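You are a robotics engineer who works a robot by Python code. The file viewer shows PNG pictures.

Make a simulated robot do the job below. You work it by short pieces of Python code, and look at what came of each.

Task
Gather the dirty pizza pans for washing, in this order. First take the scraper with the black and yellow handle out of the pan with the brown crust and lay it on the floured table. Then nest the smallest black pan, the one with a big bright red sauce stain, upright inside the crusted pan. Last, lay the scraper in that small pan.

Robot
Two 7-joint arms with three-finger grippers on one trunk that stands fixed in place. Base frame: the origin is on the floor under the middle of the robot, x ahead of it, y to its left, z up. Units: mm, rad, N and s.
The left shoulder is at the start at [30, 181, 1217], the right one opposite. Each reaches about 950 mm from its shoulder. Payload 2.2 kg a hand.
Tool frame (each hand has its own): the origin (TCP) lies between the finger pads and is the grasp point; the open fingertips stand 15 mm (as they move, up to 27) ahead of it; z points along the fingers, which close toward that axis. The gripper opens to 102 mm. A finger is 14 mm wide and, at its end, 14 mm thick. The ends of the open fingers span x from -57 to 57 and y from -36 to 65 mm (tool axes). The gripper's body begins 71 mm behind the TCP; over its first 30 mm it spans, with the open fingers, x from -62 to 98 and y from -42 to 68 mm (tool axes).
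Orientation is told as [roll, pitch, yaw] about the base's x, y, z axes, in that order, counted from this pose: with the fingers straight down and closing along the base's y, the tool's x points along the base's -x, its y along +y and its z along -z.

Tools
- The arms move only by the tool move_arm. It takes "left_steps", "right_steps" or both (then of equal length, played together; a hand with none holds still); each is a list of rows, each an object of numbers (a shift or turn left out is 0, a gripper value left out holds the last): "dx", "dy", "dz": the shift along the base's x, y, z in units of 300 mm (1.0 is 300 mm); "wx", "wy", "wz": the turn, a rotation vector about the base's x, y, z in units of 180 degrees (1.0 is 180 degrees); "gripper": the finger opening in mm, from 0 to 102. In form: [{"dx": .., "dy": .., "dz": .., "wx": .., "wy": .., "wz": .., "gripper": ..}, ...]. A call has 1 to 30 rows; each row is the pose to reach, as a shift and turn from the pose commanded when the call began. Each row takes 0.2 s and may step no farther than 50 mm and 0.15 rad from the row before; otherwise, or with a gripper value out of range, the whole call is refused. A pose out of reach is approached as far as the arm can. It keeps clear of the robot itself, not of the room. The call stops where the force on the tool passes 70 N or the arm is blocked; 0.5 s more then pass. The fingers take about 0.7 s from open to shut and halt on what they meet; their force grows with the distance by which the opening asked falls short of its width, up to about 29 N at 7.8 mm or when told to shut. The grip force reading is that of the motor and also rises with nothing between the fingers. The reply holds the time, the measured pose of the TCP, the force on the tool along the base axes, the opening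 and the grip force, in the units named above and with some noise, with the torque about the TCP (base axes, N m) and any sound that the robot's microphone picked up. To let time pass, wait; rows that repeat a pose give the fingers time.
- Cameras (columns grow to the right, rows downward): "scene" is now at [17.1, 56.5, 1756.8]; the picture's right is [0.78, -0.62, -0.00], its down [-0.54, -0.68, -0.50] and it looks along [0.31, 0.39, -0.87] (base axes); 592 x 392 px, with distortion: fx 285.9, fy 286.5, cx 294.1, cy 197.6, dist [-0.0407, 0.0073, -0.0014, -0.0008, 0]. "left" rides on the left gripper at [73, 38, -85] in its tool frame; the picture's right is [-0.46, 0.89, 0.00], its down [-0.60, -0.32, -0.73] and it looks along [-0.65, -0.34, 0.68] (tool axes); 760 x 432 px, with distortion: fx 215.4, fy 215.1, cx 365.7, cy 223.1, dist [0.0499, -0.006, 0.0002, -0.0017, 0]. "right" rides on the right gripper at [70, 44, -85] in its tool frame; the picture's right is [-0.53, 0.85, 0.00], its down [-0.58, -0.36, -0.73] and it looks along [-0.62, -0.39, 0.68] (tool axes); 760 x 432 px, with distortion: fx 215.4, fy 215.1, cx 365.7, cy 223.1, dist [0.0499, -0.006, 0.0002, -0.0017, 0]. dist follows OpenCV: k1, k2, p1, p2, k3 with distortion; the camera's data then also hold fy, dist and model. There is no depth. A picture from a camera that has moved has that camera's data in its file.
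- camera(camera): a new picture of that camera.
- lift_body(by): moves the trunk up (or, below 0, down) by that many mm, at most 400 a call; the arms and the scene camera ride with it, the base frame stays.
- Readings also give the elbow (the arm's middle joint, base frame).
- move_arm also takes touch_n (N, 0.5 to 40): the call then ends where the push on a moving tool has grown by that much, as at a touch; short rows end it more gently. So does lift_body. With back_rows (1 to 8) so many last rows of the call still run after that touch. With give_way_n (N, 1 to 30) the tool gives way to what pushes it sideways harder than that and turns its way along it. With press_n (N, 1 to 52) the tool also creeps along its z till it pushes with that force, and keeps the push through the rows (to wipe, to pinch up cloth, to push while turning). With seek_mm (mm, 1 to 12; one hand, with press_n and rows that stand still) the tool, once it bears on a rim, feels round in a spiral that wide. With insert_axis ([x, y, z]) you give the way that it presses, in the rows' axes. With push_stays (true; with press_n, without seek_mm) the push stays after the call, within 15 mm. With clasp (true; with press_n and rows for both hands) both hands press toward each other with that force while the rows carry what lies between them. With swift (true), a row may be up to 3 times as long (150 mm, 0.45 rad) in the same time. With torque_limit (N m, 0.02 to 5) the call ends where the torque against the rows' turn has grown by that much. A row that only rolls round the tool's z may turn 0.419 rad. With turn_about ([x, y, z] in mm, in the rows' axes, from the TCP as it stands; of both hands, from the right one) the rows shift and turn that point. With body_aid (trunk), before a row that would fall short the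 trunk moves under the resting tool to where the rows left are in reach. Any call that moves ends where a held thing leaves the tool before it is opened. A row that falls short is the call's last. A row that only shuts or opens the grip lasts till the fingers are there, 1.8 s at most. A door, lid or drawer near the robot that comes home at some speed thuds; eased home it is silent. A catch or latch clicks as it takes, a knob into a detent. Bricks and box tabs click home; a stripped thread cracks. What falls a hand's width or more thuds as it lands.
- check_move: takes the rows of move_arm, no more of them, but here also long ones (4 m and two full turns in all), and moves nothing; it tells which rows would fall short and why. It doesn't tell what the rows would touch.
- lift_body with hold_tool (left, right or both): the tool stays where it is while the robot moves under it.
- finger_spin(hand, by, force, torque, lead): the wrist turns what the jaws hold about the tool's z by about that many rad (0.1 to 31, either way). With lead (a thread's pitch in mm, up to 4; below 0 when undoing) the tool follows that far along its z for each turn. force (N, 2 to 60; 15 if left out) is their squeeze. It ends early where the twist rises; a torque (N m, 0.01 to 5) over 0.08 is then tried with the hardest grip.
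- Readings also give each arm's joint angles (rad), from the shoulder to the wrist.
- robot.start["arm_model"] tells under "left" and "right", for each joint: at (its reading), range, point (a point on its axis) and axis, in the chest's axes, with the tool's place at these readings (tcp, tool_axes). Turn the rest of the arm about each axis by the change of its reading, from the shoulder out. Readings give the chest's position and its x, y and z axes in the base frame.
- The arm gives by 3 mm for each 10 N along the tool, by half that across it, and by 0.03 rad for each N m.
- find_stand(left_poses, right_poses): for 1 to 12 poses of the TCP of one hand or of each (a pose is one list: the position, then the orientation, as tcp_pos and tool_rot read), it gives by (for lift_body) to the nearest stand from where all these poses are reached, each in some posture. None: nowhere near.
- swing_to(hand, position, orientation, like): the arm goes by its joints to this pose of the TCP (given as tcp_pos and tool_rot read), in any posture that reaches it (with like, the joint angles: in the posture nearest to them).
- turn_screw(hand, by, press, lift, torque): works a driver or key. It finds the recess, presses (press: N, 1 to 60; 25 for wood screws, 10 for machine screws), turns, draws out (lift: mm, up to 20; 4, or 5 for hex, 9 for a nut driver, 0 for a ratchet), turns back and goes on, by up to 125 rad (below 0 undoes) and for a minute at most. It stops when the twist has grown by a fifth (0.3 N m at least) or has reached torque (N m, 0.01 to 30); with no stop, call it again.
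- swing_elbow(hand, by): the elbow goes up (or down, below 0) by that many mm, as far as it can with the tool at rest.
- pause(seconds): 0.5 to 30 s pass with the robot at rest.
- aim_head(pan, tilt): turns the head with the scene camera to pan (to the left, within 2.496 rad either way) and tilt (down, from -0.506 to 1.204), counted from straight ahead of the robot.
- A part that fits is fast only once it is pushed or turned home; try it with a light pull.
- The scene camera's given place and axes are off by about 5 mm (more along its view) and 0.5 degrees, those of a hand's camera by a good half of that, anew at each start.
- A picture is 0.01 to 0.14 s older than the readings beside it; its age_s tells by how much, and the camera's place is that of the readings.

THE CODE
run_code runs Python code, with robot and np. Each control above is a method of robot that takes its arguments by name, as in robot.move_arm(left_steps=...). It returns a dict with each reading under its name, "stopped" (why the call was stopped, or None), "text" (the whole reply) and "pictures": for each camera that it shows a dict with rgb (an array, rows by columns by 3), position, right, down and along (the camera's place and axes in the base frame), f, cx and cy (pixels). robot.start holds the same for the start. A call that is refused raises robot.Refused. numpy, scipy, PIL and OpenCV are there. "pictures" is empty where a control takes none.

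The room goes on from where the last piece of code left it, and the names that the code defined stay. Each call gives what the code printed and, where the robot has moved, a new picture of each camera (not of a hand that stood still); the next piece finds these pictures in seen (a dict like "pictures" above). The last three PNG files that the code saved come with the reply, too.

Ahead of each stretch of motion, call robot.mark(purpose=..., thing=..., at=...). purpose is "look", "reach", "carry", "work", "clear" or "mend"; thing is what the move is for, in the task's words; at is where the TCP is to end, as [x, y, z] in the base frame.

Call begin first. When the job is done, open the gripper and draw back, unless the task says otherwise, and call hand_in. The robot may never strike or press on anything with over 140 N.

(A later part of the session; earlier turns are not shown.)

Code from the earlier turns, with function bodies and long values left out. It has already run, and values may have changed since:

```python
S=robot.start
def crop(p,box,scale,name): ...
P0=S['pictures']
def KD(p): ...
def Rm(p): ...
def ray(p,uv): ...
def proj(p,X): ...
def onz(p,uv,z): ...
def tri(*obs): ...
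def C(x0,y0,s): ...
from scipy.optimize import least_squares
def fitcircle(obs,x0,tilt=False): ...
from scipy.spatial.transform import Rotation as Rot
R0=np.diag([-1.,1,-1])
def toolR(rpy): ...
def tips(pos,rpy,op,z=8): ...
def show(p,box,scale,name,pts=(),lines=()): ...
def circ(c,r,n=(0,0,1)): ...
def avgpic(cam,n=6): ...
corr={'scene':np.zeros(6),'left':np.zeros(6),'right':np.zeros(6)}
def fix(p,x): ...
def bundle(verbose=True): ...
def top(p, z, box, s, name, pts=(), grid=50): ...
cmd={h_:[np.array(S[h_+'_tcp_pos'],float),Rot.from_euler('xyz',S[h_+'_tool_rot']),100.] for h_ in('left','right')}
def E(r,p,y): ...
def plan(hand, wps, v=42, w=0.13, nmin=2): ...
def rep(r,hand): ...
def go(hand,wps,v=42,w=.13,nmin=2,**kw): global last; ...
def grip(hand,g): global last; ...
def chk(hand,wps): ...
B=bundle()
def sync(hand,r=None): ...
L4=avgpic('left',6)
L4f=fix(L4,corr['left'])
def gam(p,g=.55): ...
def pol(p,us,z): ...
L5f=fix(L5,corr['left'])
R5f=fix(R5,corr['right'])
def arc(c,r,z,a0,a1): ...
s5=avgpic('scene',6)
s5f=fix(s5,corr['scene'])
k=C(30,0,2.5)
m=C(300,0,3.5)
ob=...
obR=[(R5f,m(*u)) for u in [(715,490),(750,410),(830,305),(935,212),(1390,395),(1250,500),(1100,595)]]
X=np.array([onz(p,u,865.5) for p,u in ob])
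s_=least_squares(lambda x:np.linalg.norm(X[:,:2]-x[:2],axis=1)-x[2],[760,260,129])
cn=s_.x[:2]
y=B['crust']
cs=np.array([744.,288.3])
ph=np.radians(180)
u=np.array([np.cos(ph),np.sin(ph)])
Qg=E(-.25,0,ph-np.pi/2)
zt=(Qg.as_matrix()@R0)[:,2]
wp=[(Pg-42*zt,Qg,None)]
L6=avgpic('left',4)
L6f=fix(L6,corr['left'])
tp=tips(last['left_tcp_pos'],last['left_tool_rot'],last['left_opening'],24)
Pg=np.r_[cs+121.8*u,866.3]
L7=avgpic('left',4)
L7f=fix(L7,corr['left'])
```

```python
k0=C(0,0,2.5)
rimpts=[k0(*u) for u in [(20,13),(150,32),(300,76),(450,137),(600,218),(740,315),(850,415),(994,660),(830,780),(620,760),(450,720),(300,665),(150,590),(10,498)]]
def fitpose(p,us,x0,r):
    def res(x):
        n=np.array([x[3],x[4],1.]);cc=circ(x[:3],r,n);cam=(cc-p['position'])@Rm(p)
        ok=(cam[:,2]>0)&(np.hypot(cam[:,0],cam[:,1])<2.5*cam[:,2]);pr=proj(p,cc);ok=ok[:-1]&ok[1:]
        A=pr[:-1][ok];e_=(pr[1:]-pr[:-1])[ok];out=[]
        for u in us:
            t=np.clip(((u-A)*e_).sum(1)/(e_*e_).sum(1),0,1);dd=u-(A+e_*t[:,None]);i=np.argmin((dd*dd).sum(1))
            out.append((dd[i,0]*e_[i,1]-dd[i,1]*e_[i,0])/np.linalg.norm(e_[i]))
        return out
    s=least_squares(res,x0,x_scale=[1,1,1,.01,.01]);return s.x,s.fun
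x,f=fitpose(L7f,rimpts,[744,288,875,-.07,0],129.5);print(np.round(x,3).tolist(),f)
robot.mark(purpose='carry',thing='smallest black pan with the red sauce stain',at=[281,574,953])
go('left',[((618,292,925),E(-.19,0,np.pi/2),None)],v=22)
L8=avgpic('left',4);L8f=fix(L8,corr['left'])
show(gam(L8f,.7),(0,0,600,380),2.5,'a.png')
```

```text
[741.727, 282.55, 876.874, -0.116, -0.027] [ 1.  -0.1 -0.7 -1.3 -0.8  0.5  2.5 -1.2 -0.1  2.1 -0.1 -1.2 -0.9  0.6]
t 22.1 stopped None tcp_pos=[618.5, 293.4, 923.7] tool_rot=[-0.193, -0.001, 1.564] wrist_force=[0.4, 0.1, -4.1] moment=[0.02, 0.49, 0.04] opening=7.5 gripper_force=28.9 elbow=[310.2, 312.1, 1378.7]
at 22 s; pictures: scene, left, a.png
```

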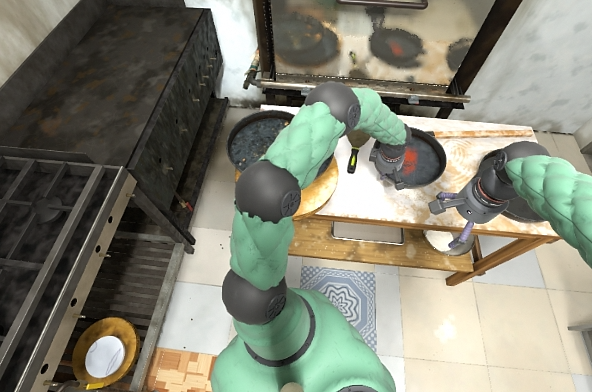

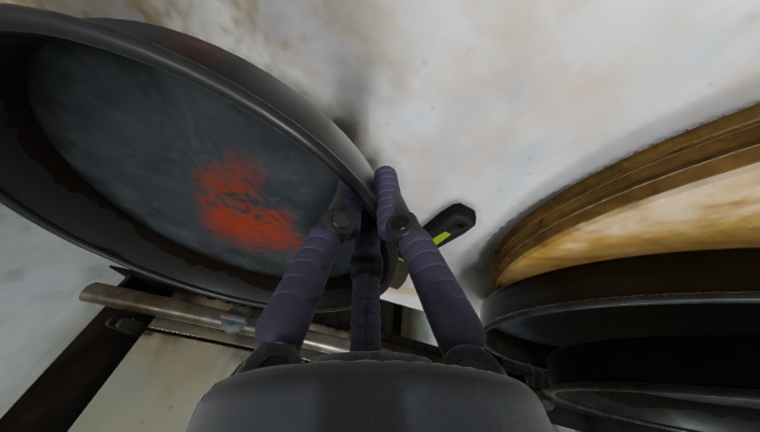

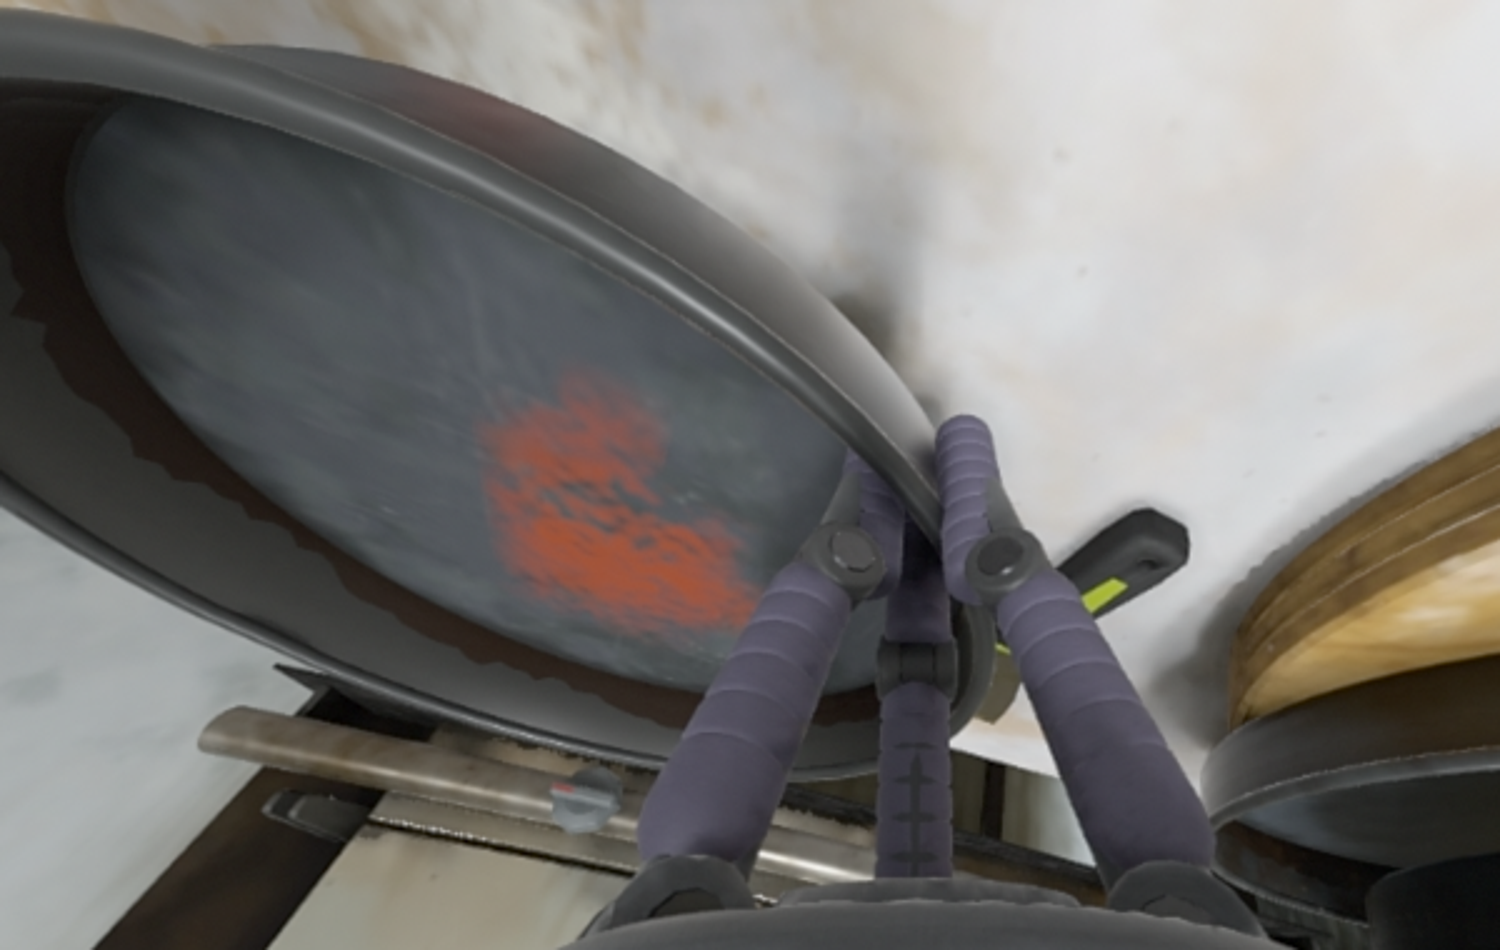

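```python
def fittorus(obs,x0,r=126.3,bd=3.2):
    rs=[ray(p,u) for p,u in obs];t=np.linspace(0,2*np.pi,4000)
    def res(x):
        n=np.array([x[3],x[4],1.]);n/=np.linalg.norm(n);e1=np.cross([0,1,0],n);e1/=np.linalg.norm(e1);e2=np.cross(n,e1)
        cc=x[:3]+r*(np.outer(np.cos(t),e1)+np.outer(np.sin(t),e2));out=[]
        for o,d_ in rs:
            v=cc-o;w=v-np.outer(v@d_,d_);i=np.argmin((w*w).sum(1));tg=-np.sin(t[i])*e1+np.cos(t[i])*e2
            nn=np.cross(d_,tg);nn/=np.linalg.norm(nn)
            if nn@(cc[i]-x[:3])<0: nn=-nn
            out.append((-(v[i]@nn)-bd)/max(1,np.linalg.norm(v[i])/300))
        return out
    s=least_squares(res,x0,x_scale=[1,1,1,.01,.01],diff_step=None);return s.x,s.fun
l6=[(L6f,k0(*u)) for u in [(124,150),(150,75),(280,23),(450,55),(620,128),(760,225),(880,340),(960,450),(981,550),(820,671),(620,628),(450,540),(300,425),(180,290)]]
x6,f=fittorus(l6,[744,288,865,0.001,0.001]);print(np.round(x6,3).tolist(),f)
x8,f=fittorus([(L8f,u) for u in rimpts],[738,288,930,-.06,-.02]);print(np.round(x8,3).tolist(),f)
s8=avgpic('scene',4);s8f=fix(s8,corr['scene']);R8=avgpic('right',3);R8f=fix(R8,corr['right'])
cc=circ(x8[:3],129.5,(x8[3],x8[4],1))
show(s8f,(220,80,500,230),5,'a.png',[],[cc,circ(y[:3],y[3],(y[4],y[5],1))])
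show(R8f,(420,0,760,250),4,'b.png',[],[cc])
# tool pose from the camera's data (averaged)
T0=toolR(S['left_tool_rot']);camR=T0.T@Rm(P0['left']);camP=T0.T@(P0['left']['position']-S['left_tcp_pos'])
def toolpose(p): T=Rm(p)@camR.T;return p['position']-T@camP,T
p8,T8=toolpose(L8);print(p8,np.round(Rot.from_matrix(T8@R0).as_euler('xyz'),3).tolist(),camP)
n8=np.array([x8[3],x8[4],1]);n8/=np.linalg.norm(n8)
pc_t=T8.T@(x8[:3]-p8);n_t=T8.T@n8;print(pc_t,np.round(n_t,3).tolist())
```

```text
[744.349, 288.871, 865.151, 0.006, -0.001] [ 0.4  0.1  0.1 -0.3  0.1 -0.3 -0.4  1.  -0.3 -0.3  0.7 -0.  -0.6 -0.2]
[739.751, 288.513, 931.335, -0.055, -0.016] [-0.3  0.1  0.3  0.5  0.3 -0.2 -1.1  0.4  0.1 -1.3  0.7  1.1  0.2 -1.1]
[618.4 292.7 923.4] [-0.195, 0.002, 1.563] [ 72.9  37.3 -84.2]
[   3.3 -120.6   15.7] [0.018, -0.139, -0.99]
at 22 s; pictures: a.png, b.png
```

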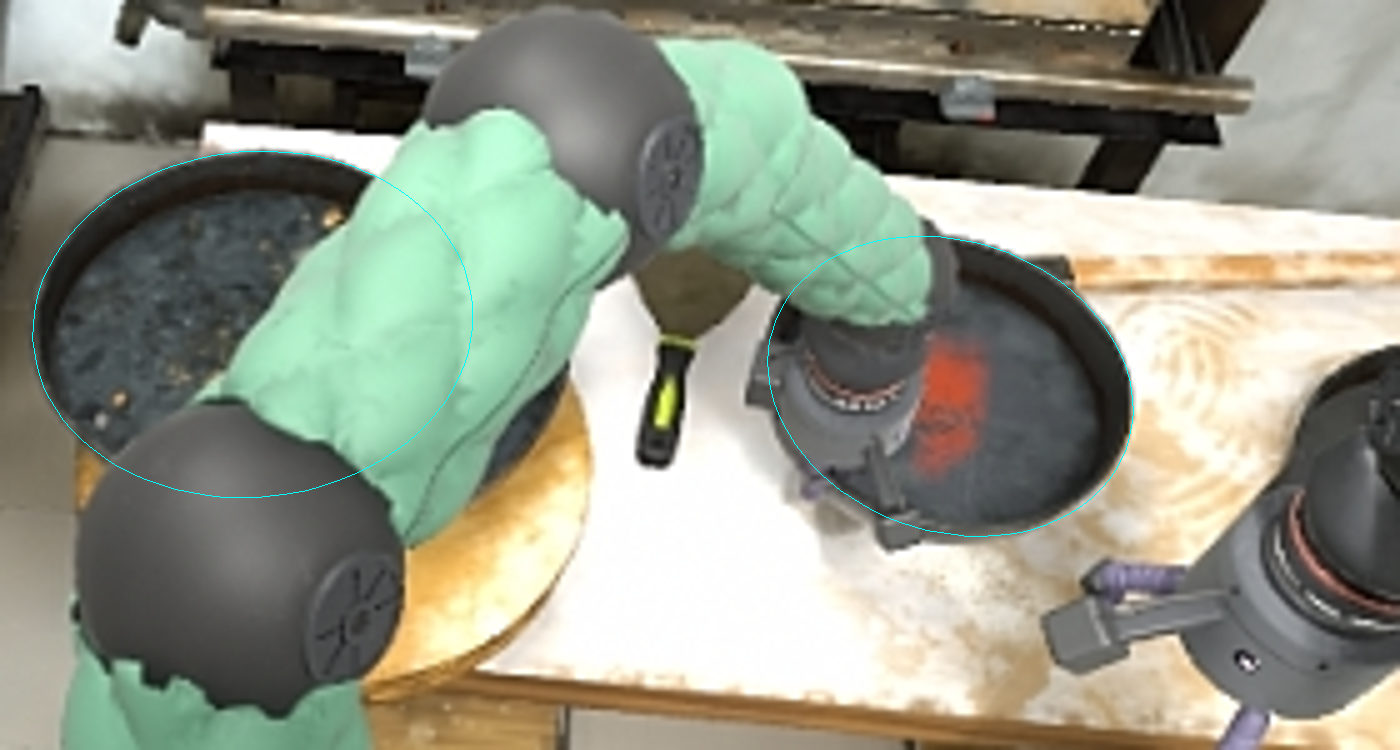

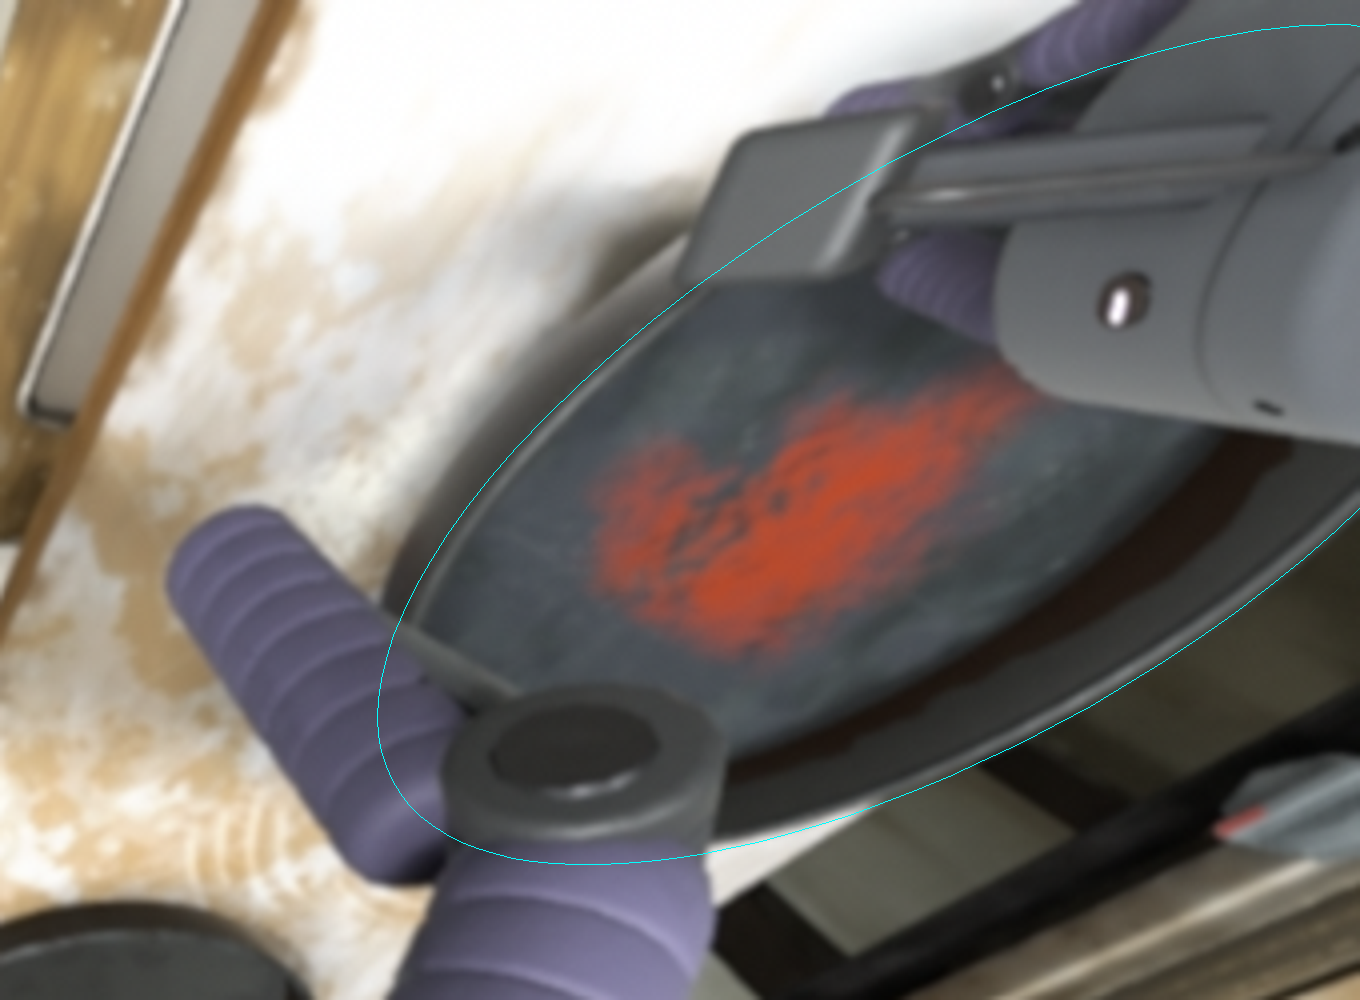

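```python
def levelQ(yaw,extra=0.):
    Q=E(-.139,0,yaw);n=Q.as_matrix()@R0@n_t
    Q=Rot.from_rotvec(np.cross(n,[0,0,1]))*Q
    return Q*E(-extra,0,0)
def tcp_for(c,Q): return np.array(c,float)-Q.as_matrix()@R0@pc_t
cmd['left'][0]=p8;cmd['left'][1]=Rot.from_matrix(T8@R0)
Qn=levelQ(np.radians(125),.004);print(np.round(Qn.as_euler('xyz'),3).tolist())
Qa,Qb=levelQ(np.radians(96),.02),levelQ(np.radians(112),.01)
wp=[(tcp_for((695,365,1012),Qa),Qa,None),(tcp_for((530,540,1030),Qb),Qb,None),(tcp_for((380.7,644.3,1003),Qn),Qn,None)]
print([w_[0] for w_ in wp])
chk('left',wp+[(tcp_for((380.7,644.3,950),Qn),Qn,None)])
```

```text
[-0.144, 0.018, 2.182]
[array([ 573.8,  355.5, 1008.2]), array([ 416.1,  497.5, 1027.5]), array([ 279.2,  577.2, 1001.2])]
every row is in reach
at 22 s; pictures: scene
```

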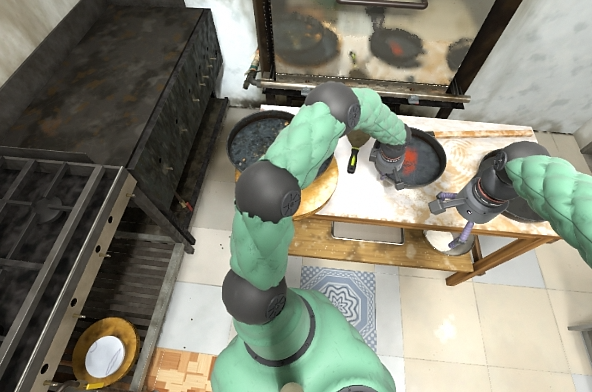

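```python
go('left',wp,v=32)
L9=avgpic('left',4);L9f=fix(L9,corr['left']);s9=avgpic('scene',4);s9f=fix(s9,corr['scene'])
p9,T9=toolpose(L9);c9=p9+T9@pc_t;n9=T9@n_t;print(p9,c9,np.round(n9,3).tolist())
ccr=circ(y[:3],y[3],(y[4],y[5],1))
def vis(p,X):
    cam=(X-p['position'])@Rm(p);ok=(cam[:,2]>0)&(np.hypot(cam[:,0],cam[:,1])<2.3*cam[:,2])
    return [X[i:i+2] for i in range(len(X)-1) if ok[i] and ok[i+1]]
show(gam(L9f,.6),(0,0,600,380),2.5,'a.png',[],vis(L9f,ccr)+vis(L9f,circ(c9,129.5,n9)))
show(s9f,(200,80,400,230),6,'b.png',[],[ccr])
```

```text
t 26.2 stopped None tcp_pos=[279.4, 575.7, 1003.2] tool_rot=[-0.141, 0.02, 2.182] wrist_force=[0.9, -0.6, -3.7] moment=[-0.28, 0.41, 0.02] opening=7.5 gripper_force=29.0 elbow=[94.1, 389.2, 1488.6]
[ 279.4  575.6 1003.1] [ 381.   642.5 1004.6] [-0.003, 0.001, 1.0]
at 26 s; pictures: scene, left, a.png, b.png
```

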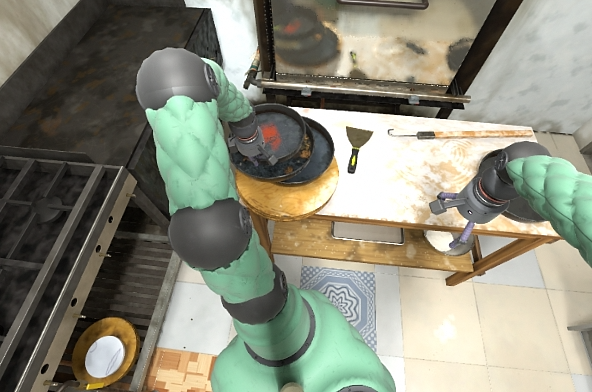

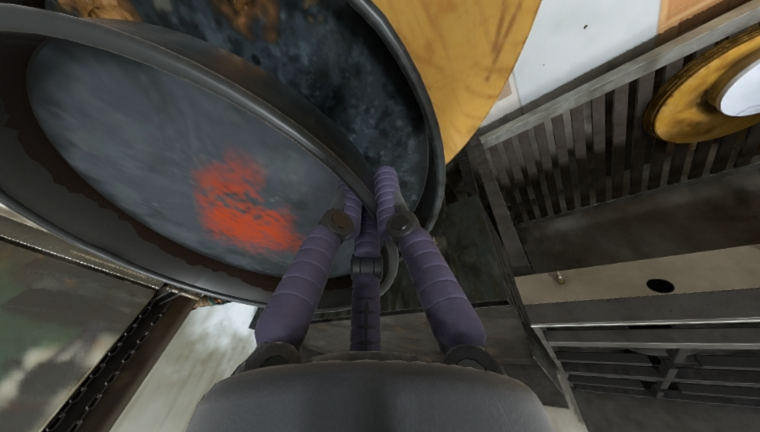

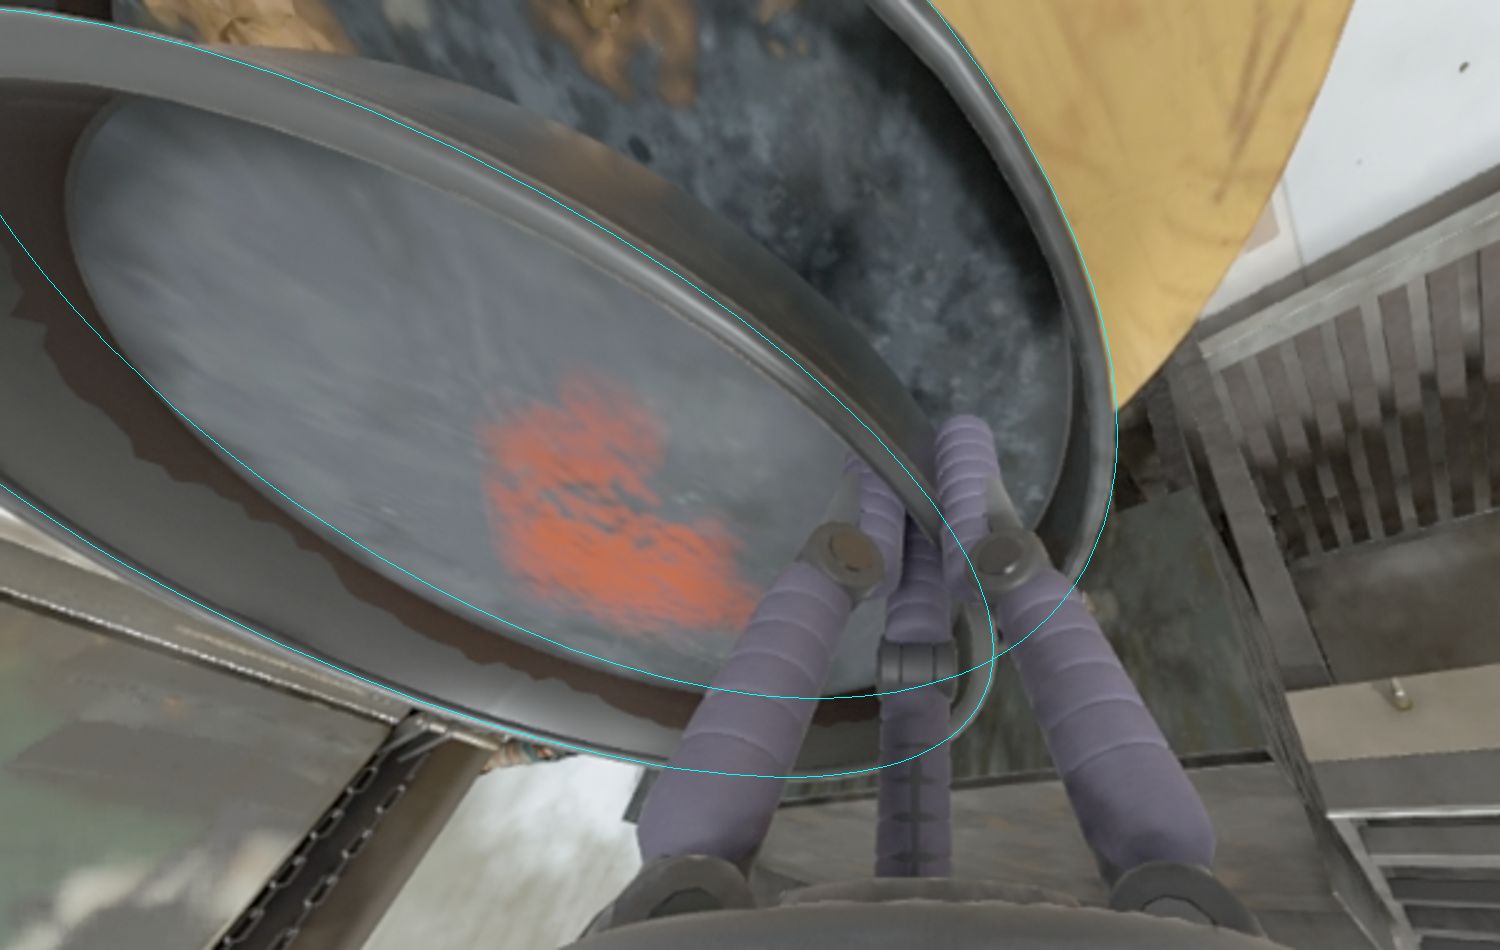

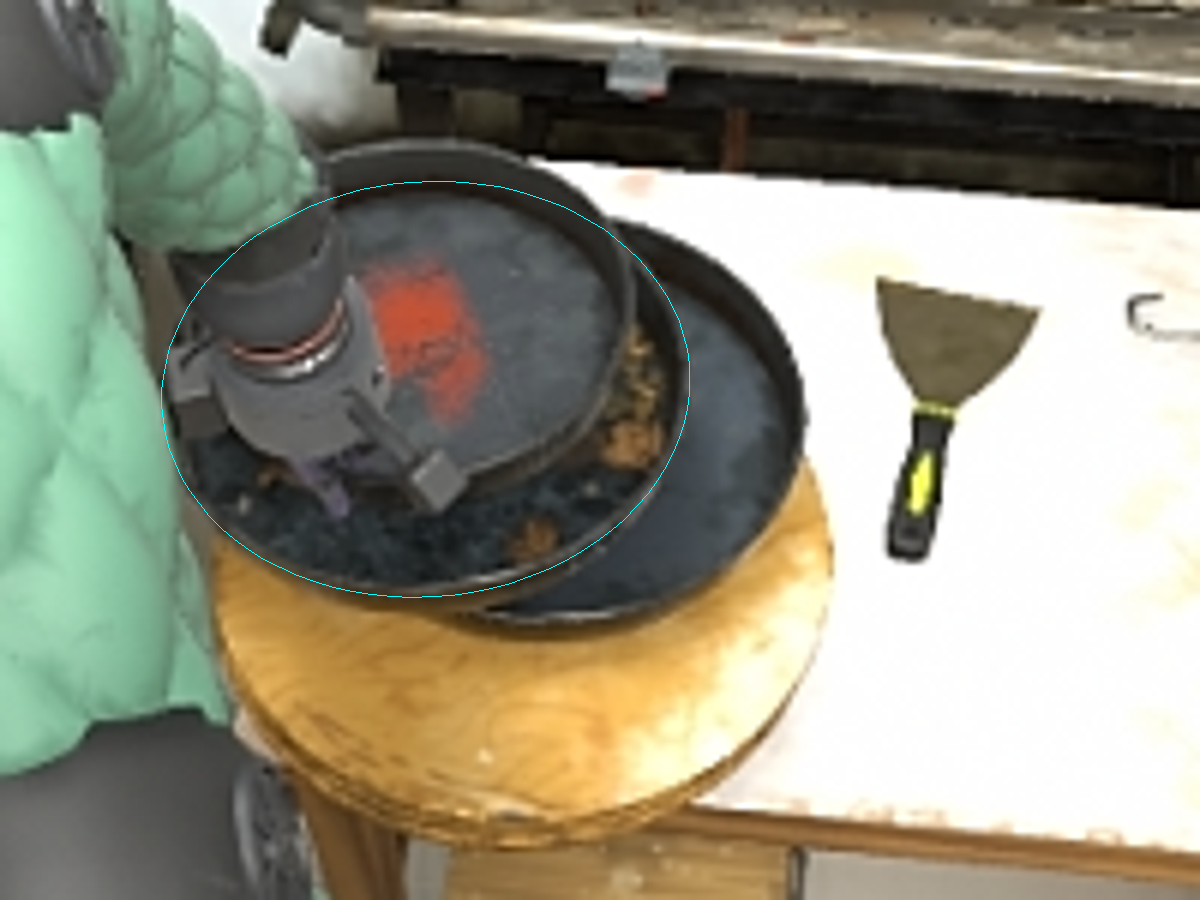

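```python
cmd['left'][0]=p9;cmd['left'][1]=Rot.from_matrix(T9@R0);Qn=cmd['left'][1]
go('left',[(tcp_for((378,646.5,985),Qn),None,None),(tcp_for((378,646.5,947),Qn),None,None)],v=7,touch_n=3)
L10=avgpic('left',4);L10f=fix(L10,corr['left']);s10=avgpic('scene',4);s10f=fix(s10,corr['scene'])
p10,T10=toolpose(L10);c10=p10+T10@pc_t;n10=T10@n_t;print(p10,c10,np.round(n10,3).tolist())
show(gam(L10f,.6),(0,0,600,380),2.5,'a.png',[],vis(L10f,ccr)+vis(L10f,circ(c10,129.5,n10)))
show(s10f,(200,80,400,230),6,'b.png',[],[ccr])
```

```text
t 29.2 stopped stopped in row 11 (left hand): the force on the tool changed by as much as was asked; the commanded pose now lies on the row's line, as far along as the tool got tcp_pos=[278.0, 580.4, 953.7] tool_rot=[-0.15, 0.018, 2.191] wrist_force=[-0.4, 0.0, -4.3] moment=[-0.31, 0.24, 0.01] opening=7.5 gripper_force=28.7 elbow=[105.6, 410.7, 1461.9]
[276.5 578.8 955. ] [377.4 646.6 957.9] [-0.011, -0.006, 1.0]
at 29 s; pictures: scene, left, a.png, b.png
```

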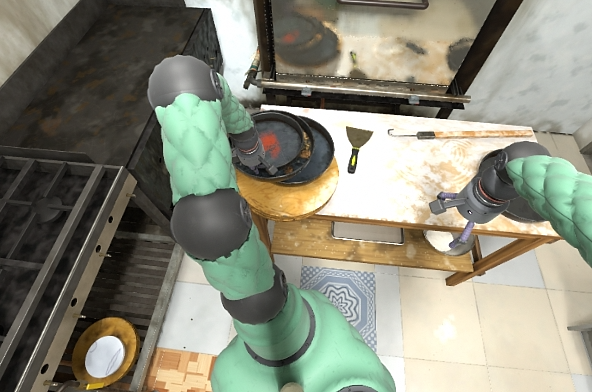

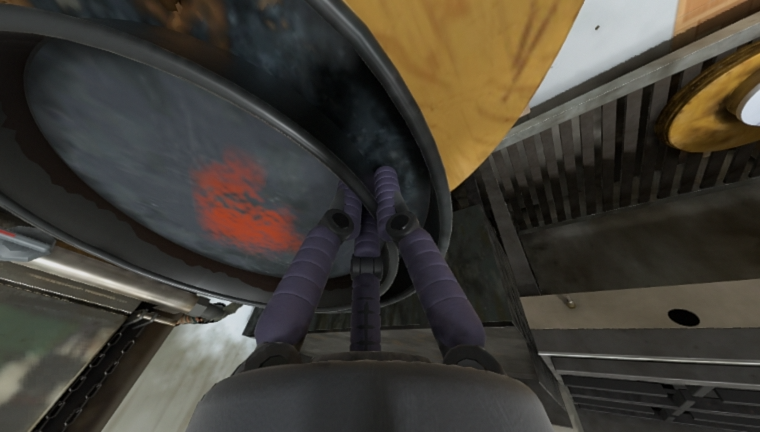

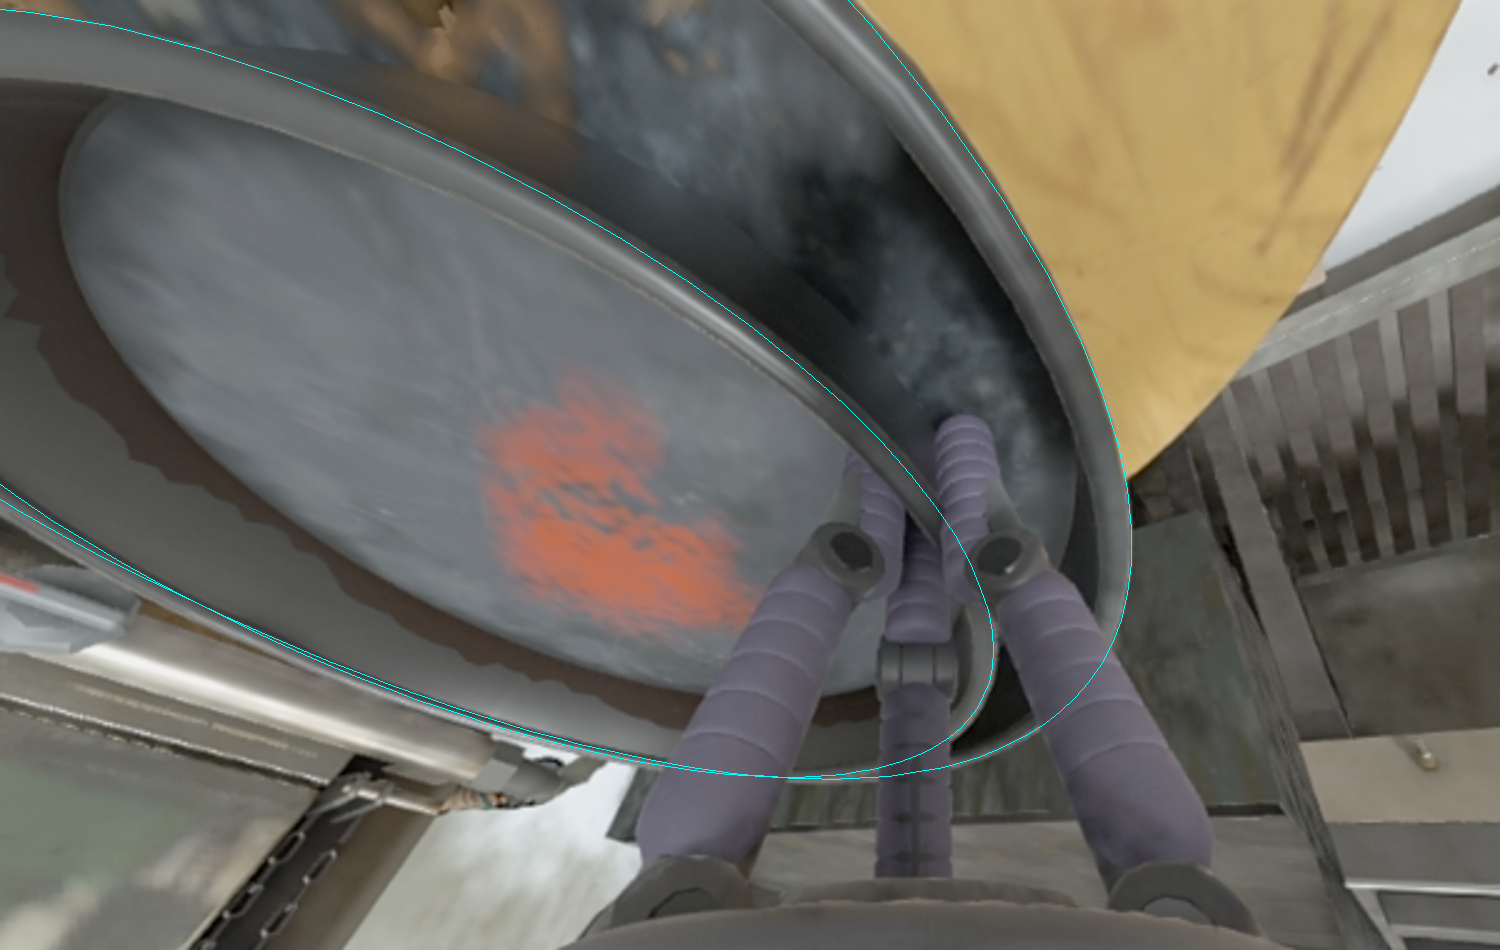

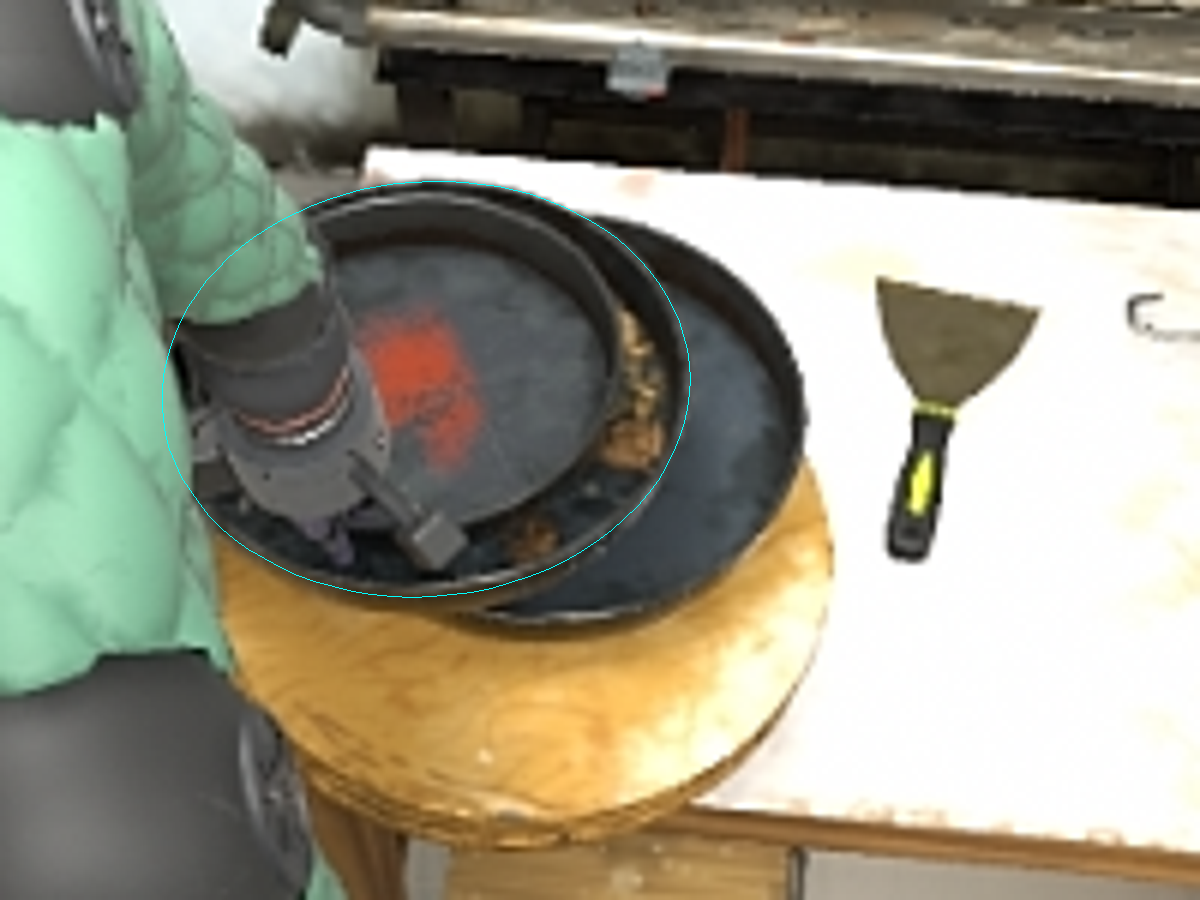

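```python
a2=C(200,80,6)
print('scraper',[onz(s10f,a2(*u),z) for u,z in [((877,277),835),((1040,311),835),((934,410),850),((907,557),848)]])
robot.mark(purpose='clear',thing='smallest black pan with the red sauce stain',at=(p10-45*T10[:,2]).round().tolist())
grip('left',23)
L11=avgpic('left',3);L11f=fix(L11,corr['left'])
show(gam(L11f,.6),(0,0,600,380),2.5,'a.png',[],vis(L11f,ccr))
```

```text
scraper [array([731.2, 590.3, 835. ]), array([799.2, 495.3, 835. ]), array([667.2, 472.4, 850. ]), array([571.6, 400. , 848. ])]
t 29.9 stopped None tcp_pos=[277.0, 580.5, 955.4] tool_rot=[-0.147, 0.018, 2.191] wrist_force=[0.1, -0.1, 0.4] moment=[0.01, 0.01, -0.02] opening=21.5 gripper_force=0.1 elbow=[108.2, 410.6, 1465.9]
at 30 s; pictures: scene, left, a.png
```

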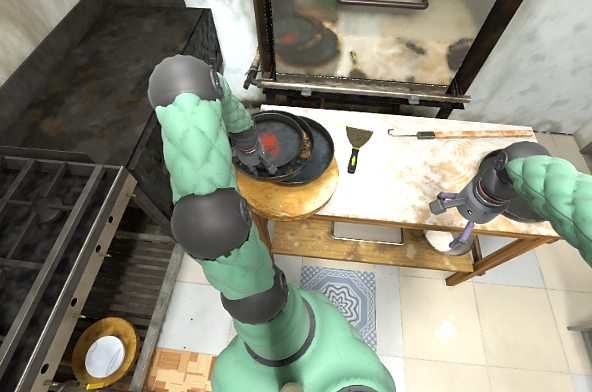

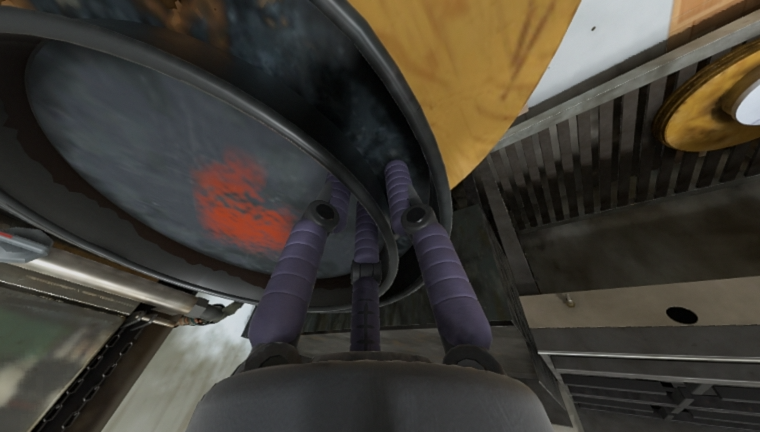

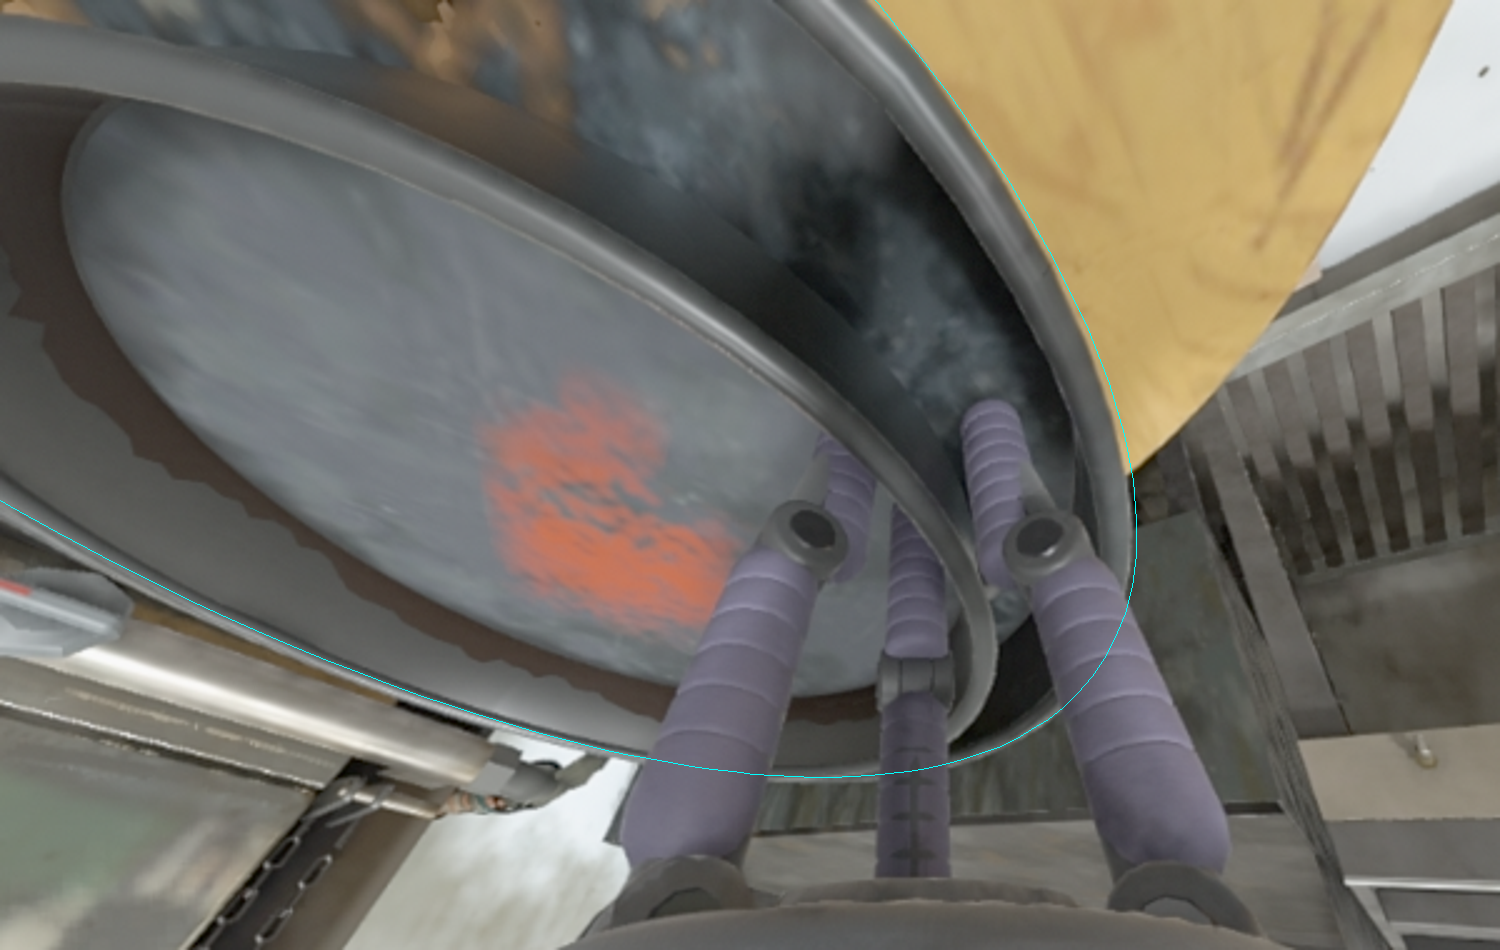

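```python
sync('left')
p11=cmd['left'][0]
w1=[(p11-48*T10[:,2],None,None)]
go('left',w1,v=35)
robot.mark(purpose='reach',thing='scraper with the black and yellow handle',at=[640,440,858])
wp=[((400,525,1025),E(-.08,.01,1.55),40),((600,450,975),E(0,0,.80),62),((640.5,439,925),E(0,0,.653),62),((640.5,439,900),None,None)]
chk('left',wp)
go('left',wp,w=.14)
L12=avgpic('left',4);L12f=fix(L12,corr['left']);s12=avgpic('scene',4);s12f=fix(s12,corr['scene'])
p12,T12=toolpose(L12);print(p12)
p4,T4=toolpose(L4)
ref=[onz(L4f,u,z) for u,z in [((386,209),852),((332,133),855),((348,127),855),((388,247),851),((428,235),851)]]
show(L12f,(130,0,630,330),3,'a.png',ref)
show(s12f,(200,80,400,230),6,'b.png',[],[ccr,circ((377.5,647,955),129.5)])
```

```text
t 31.1 stopped None tcp_pos=[270.3, 576.3, 1001.5] tool_rot=[-0.147, 0.018, 2.191] wrist_force=[0.5, -0.1, 0.4] moment=[0.0, -0.03, -0.02] opening=21.5 gripper_force=0.1 elbow=[89.1, 386.7, 1491.1]
every row is in reach
t 34.7 stopped None tcp_pos=[641.2, 438.6, 898.5] tool_rot=[0.001, -0.003, 0.648] wrist_force=[-0.2, -0.2, 0.5] moment=[0.0, -0.02, -0.01] opening=60.0 gripper_force=0.1 elbow=[339.9, 355.5, 1296.8]
[639.9 439.5 900.7]
at 35 s; pictures: scene, left, a.png, b.png
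```

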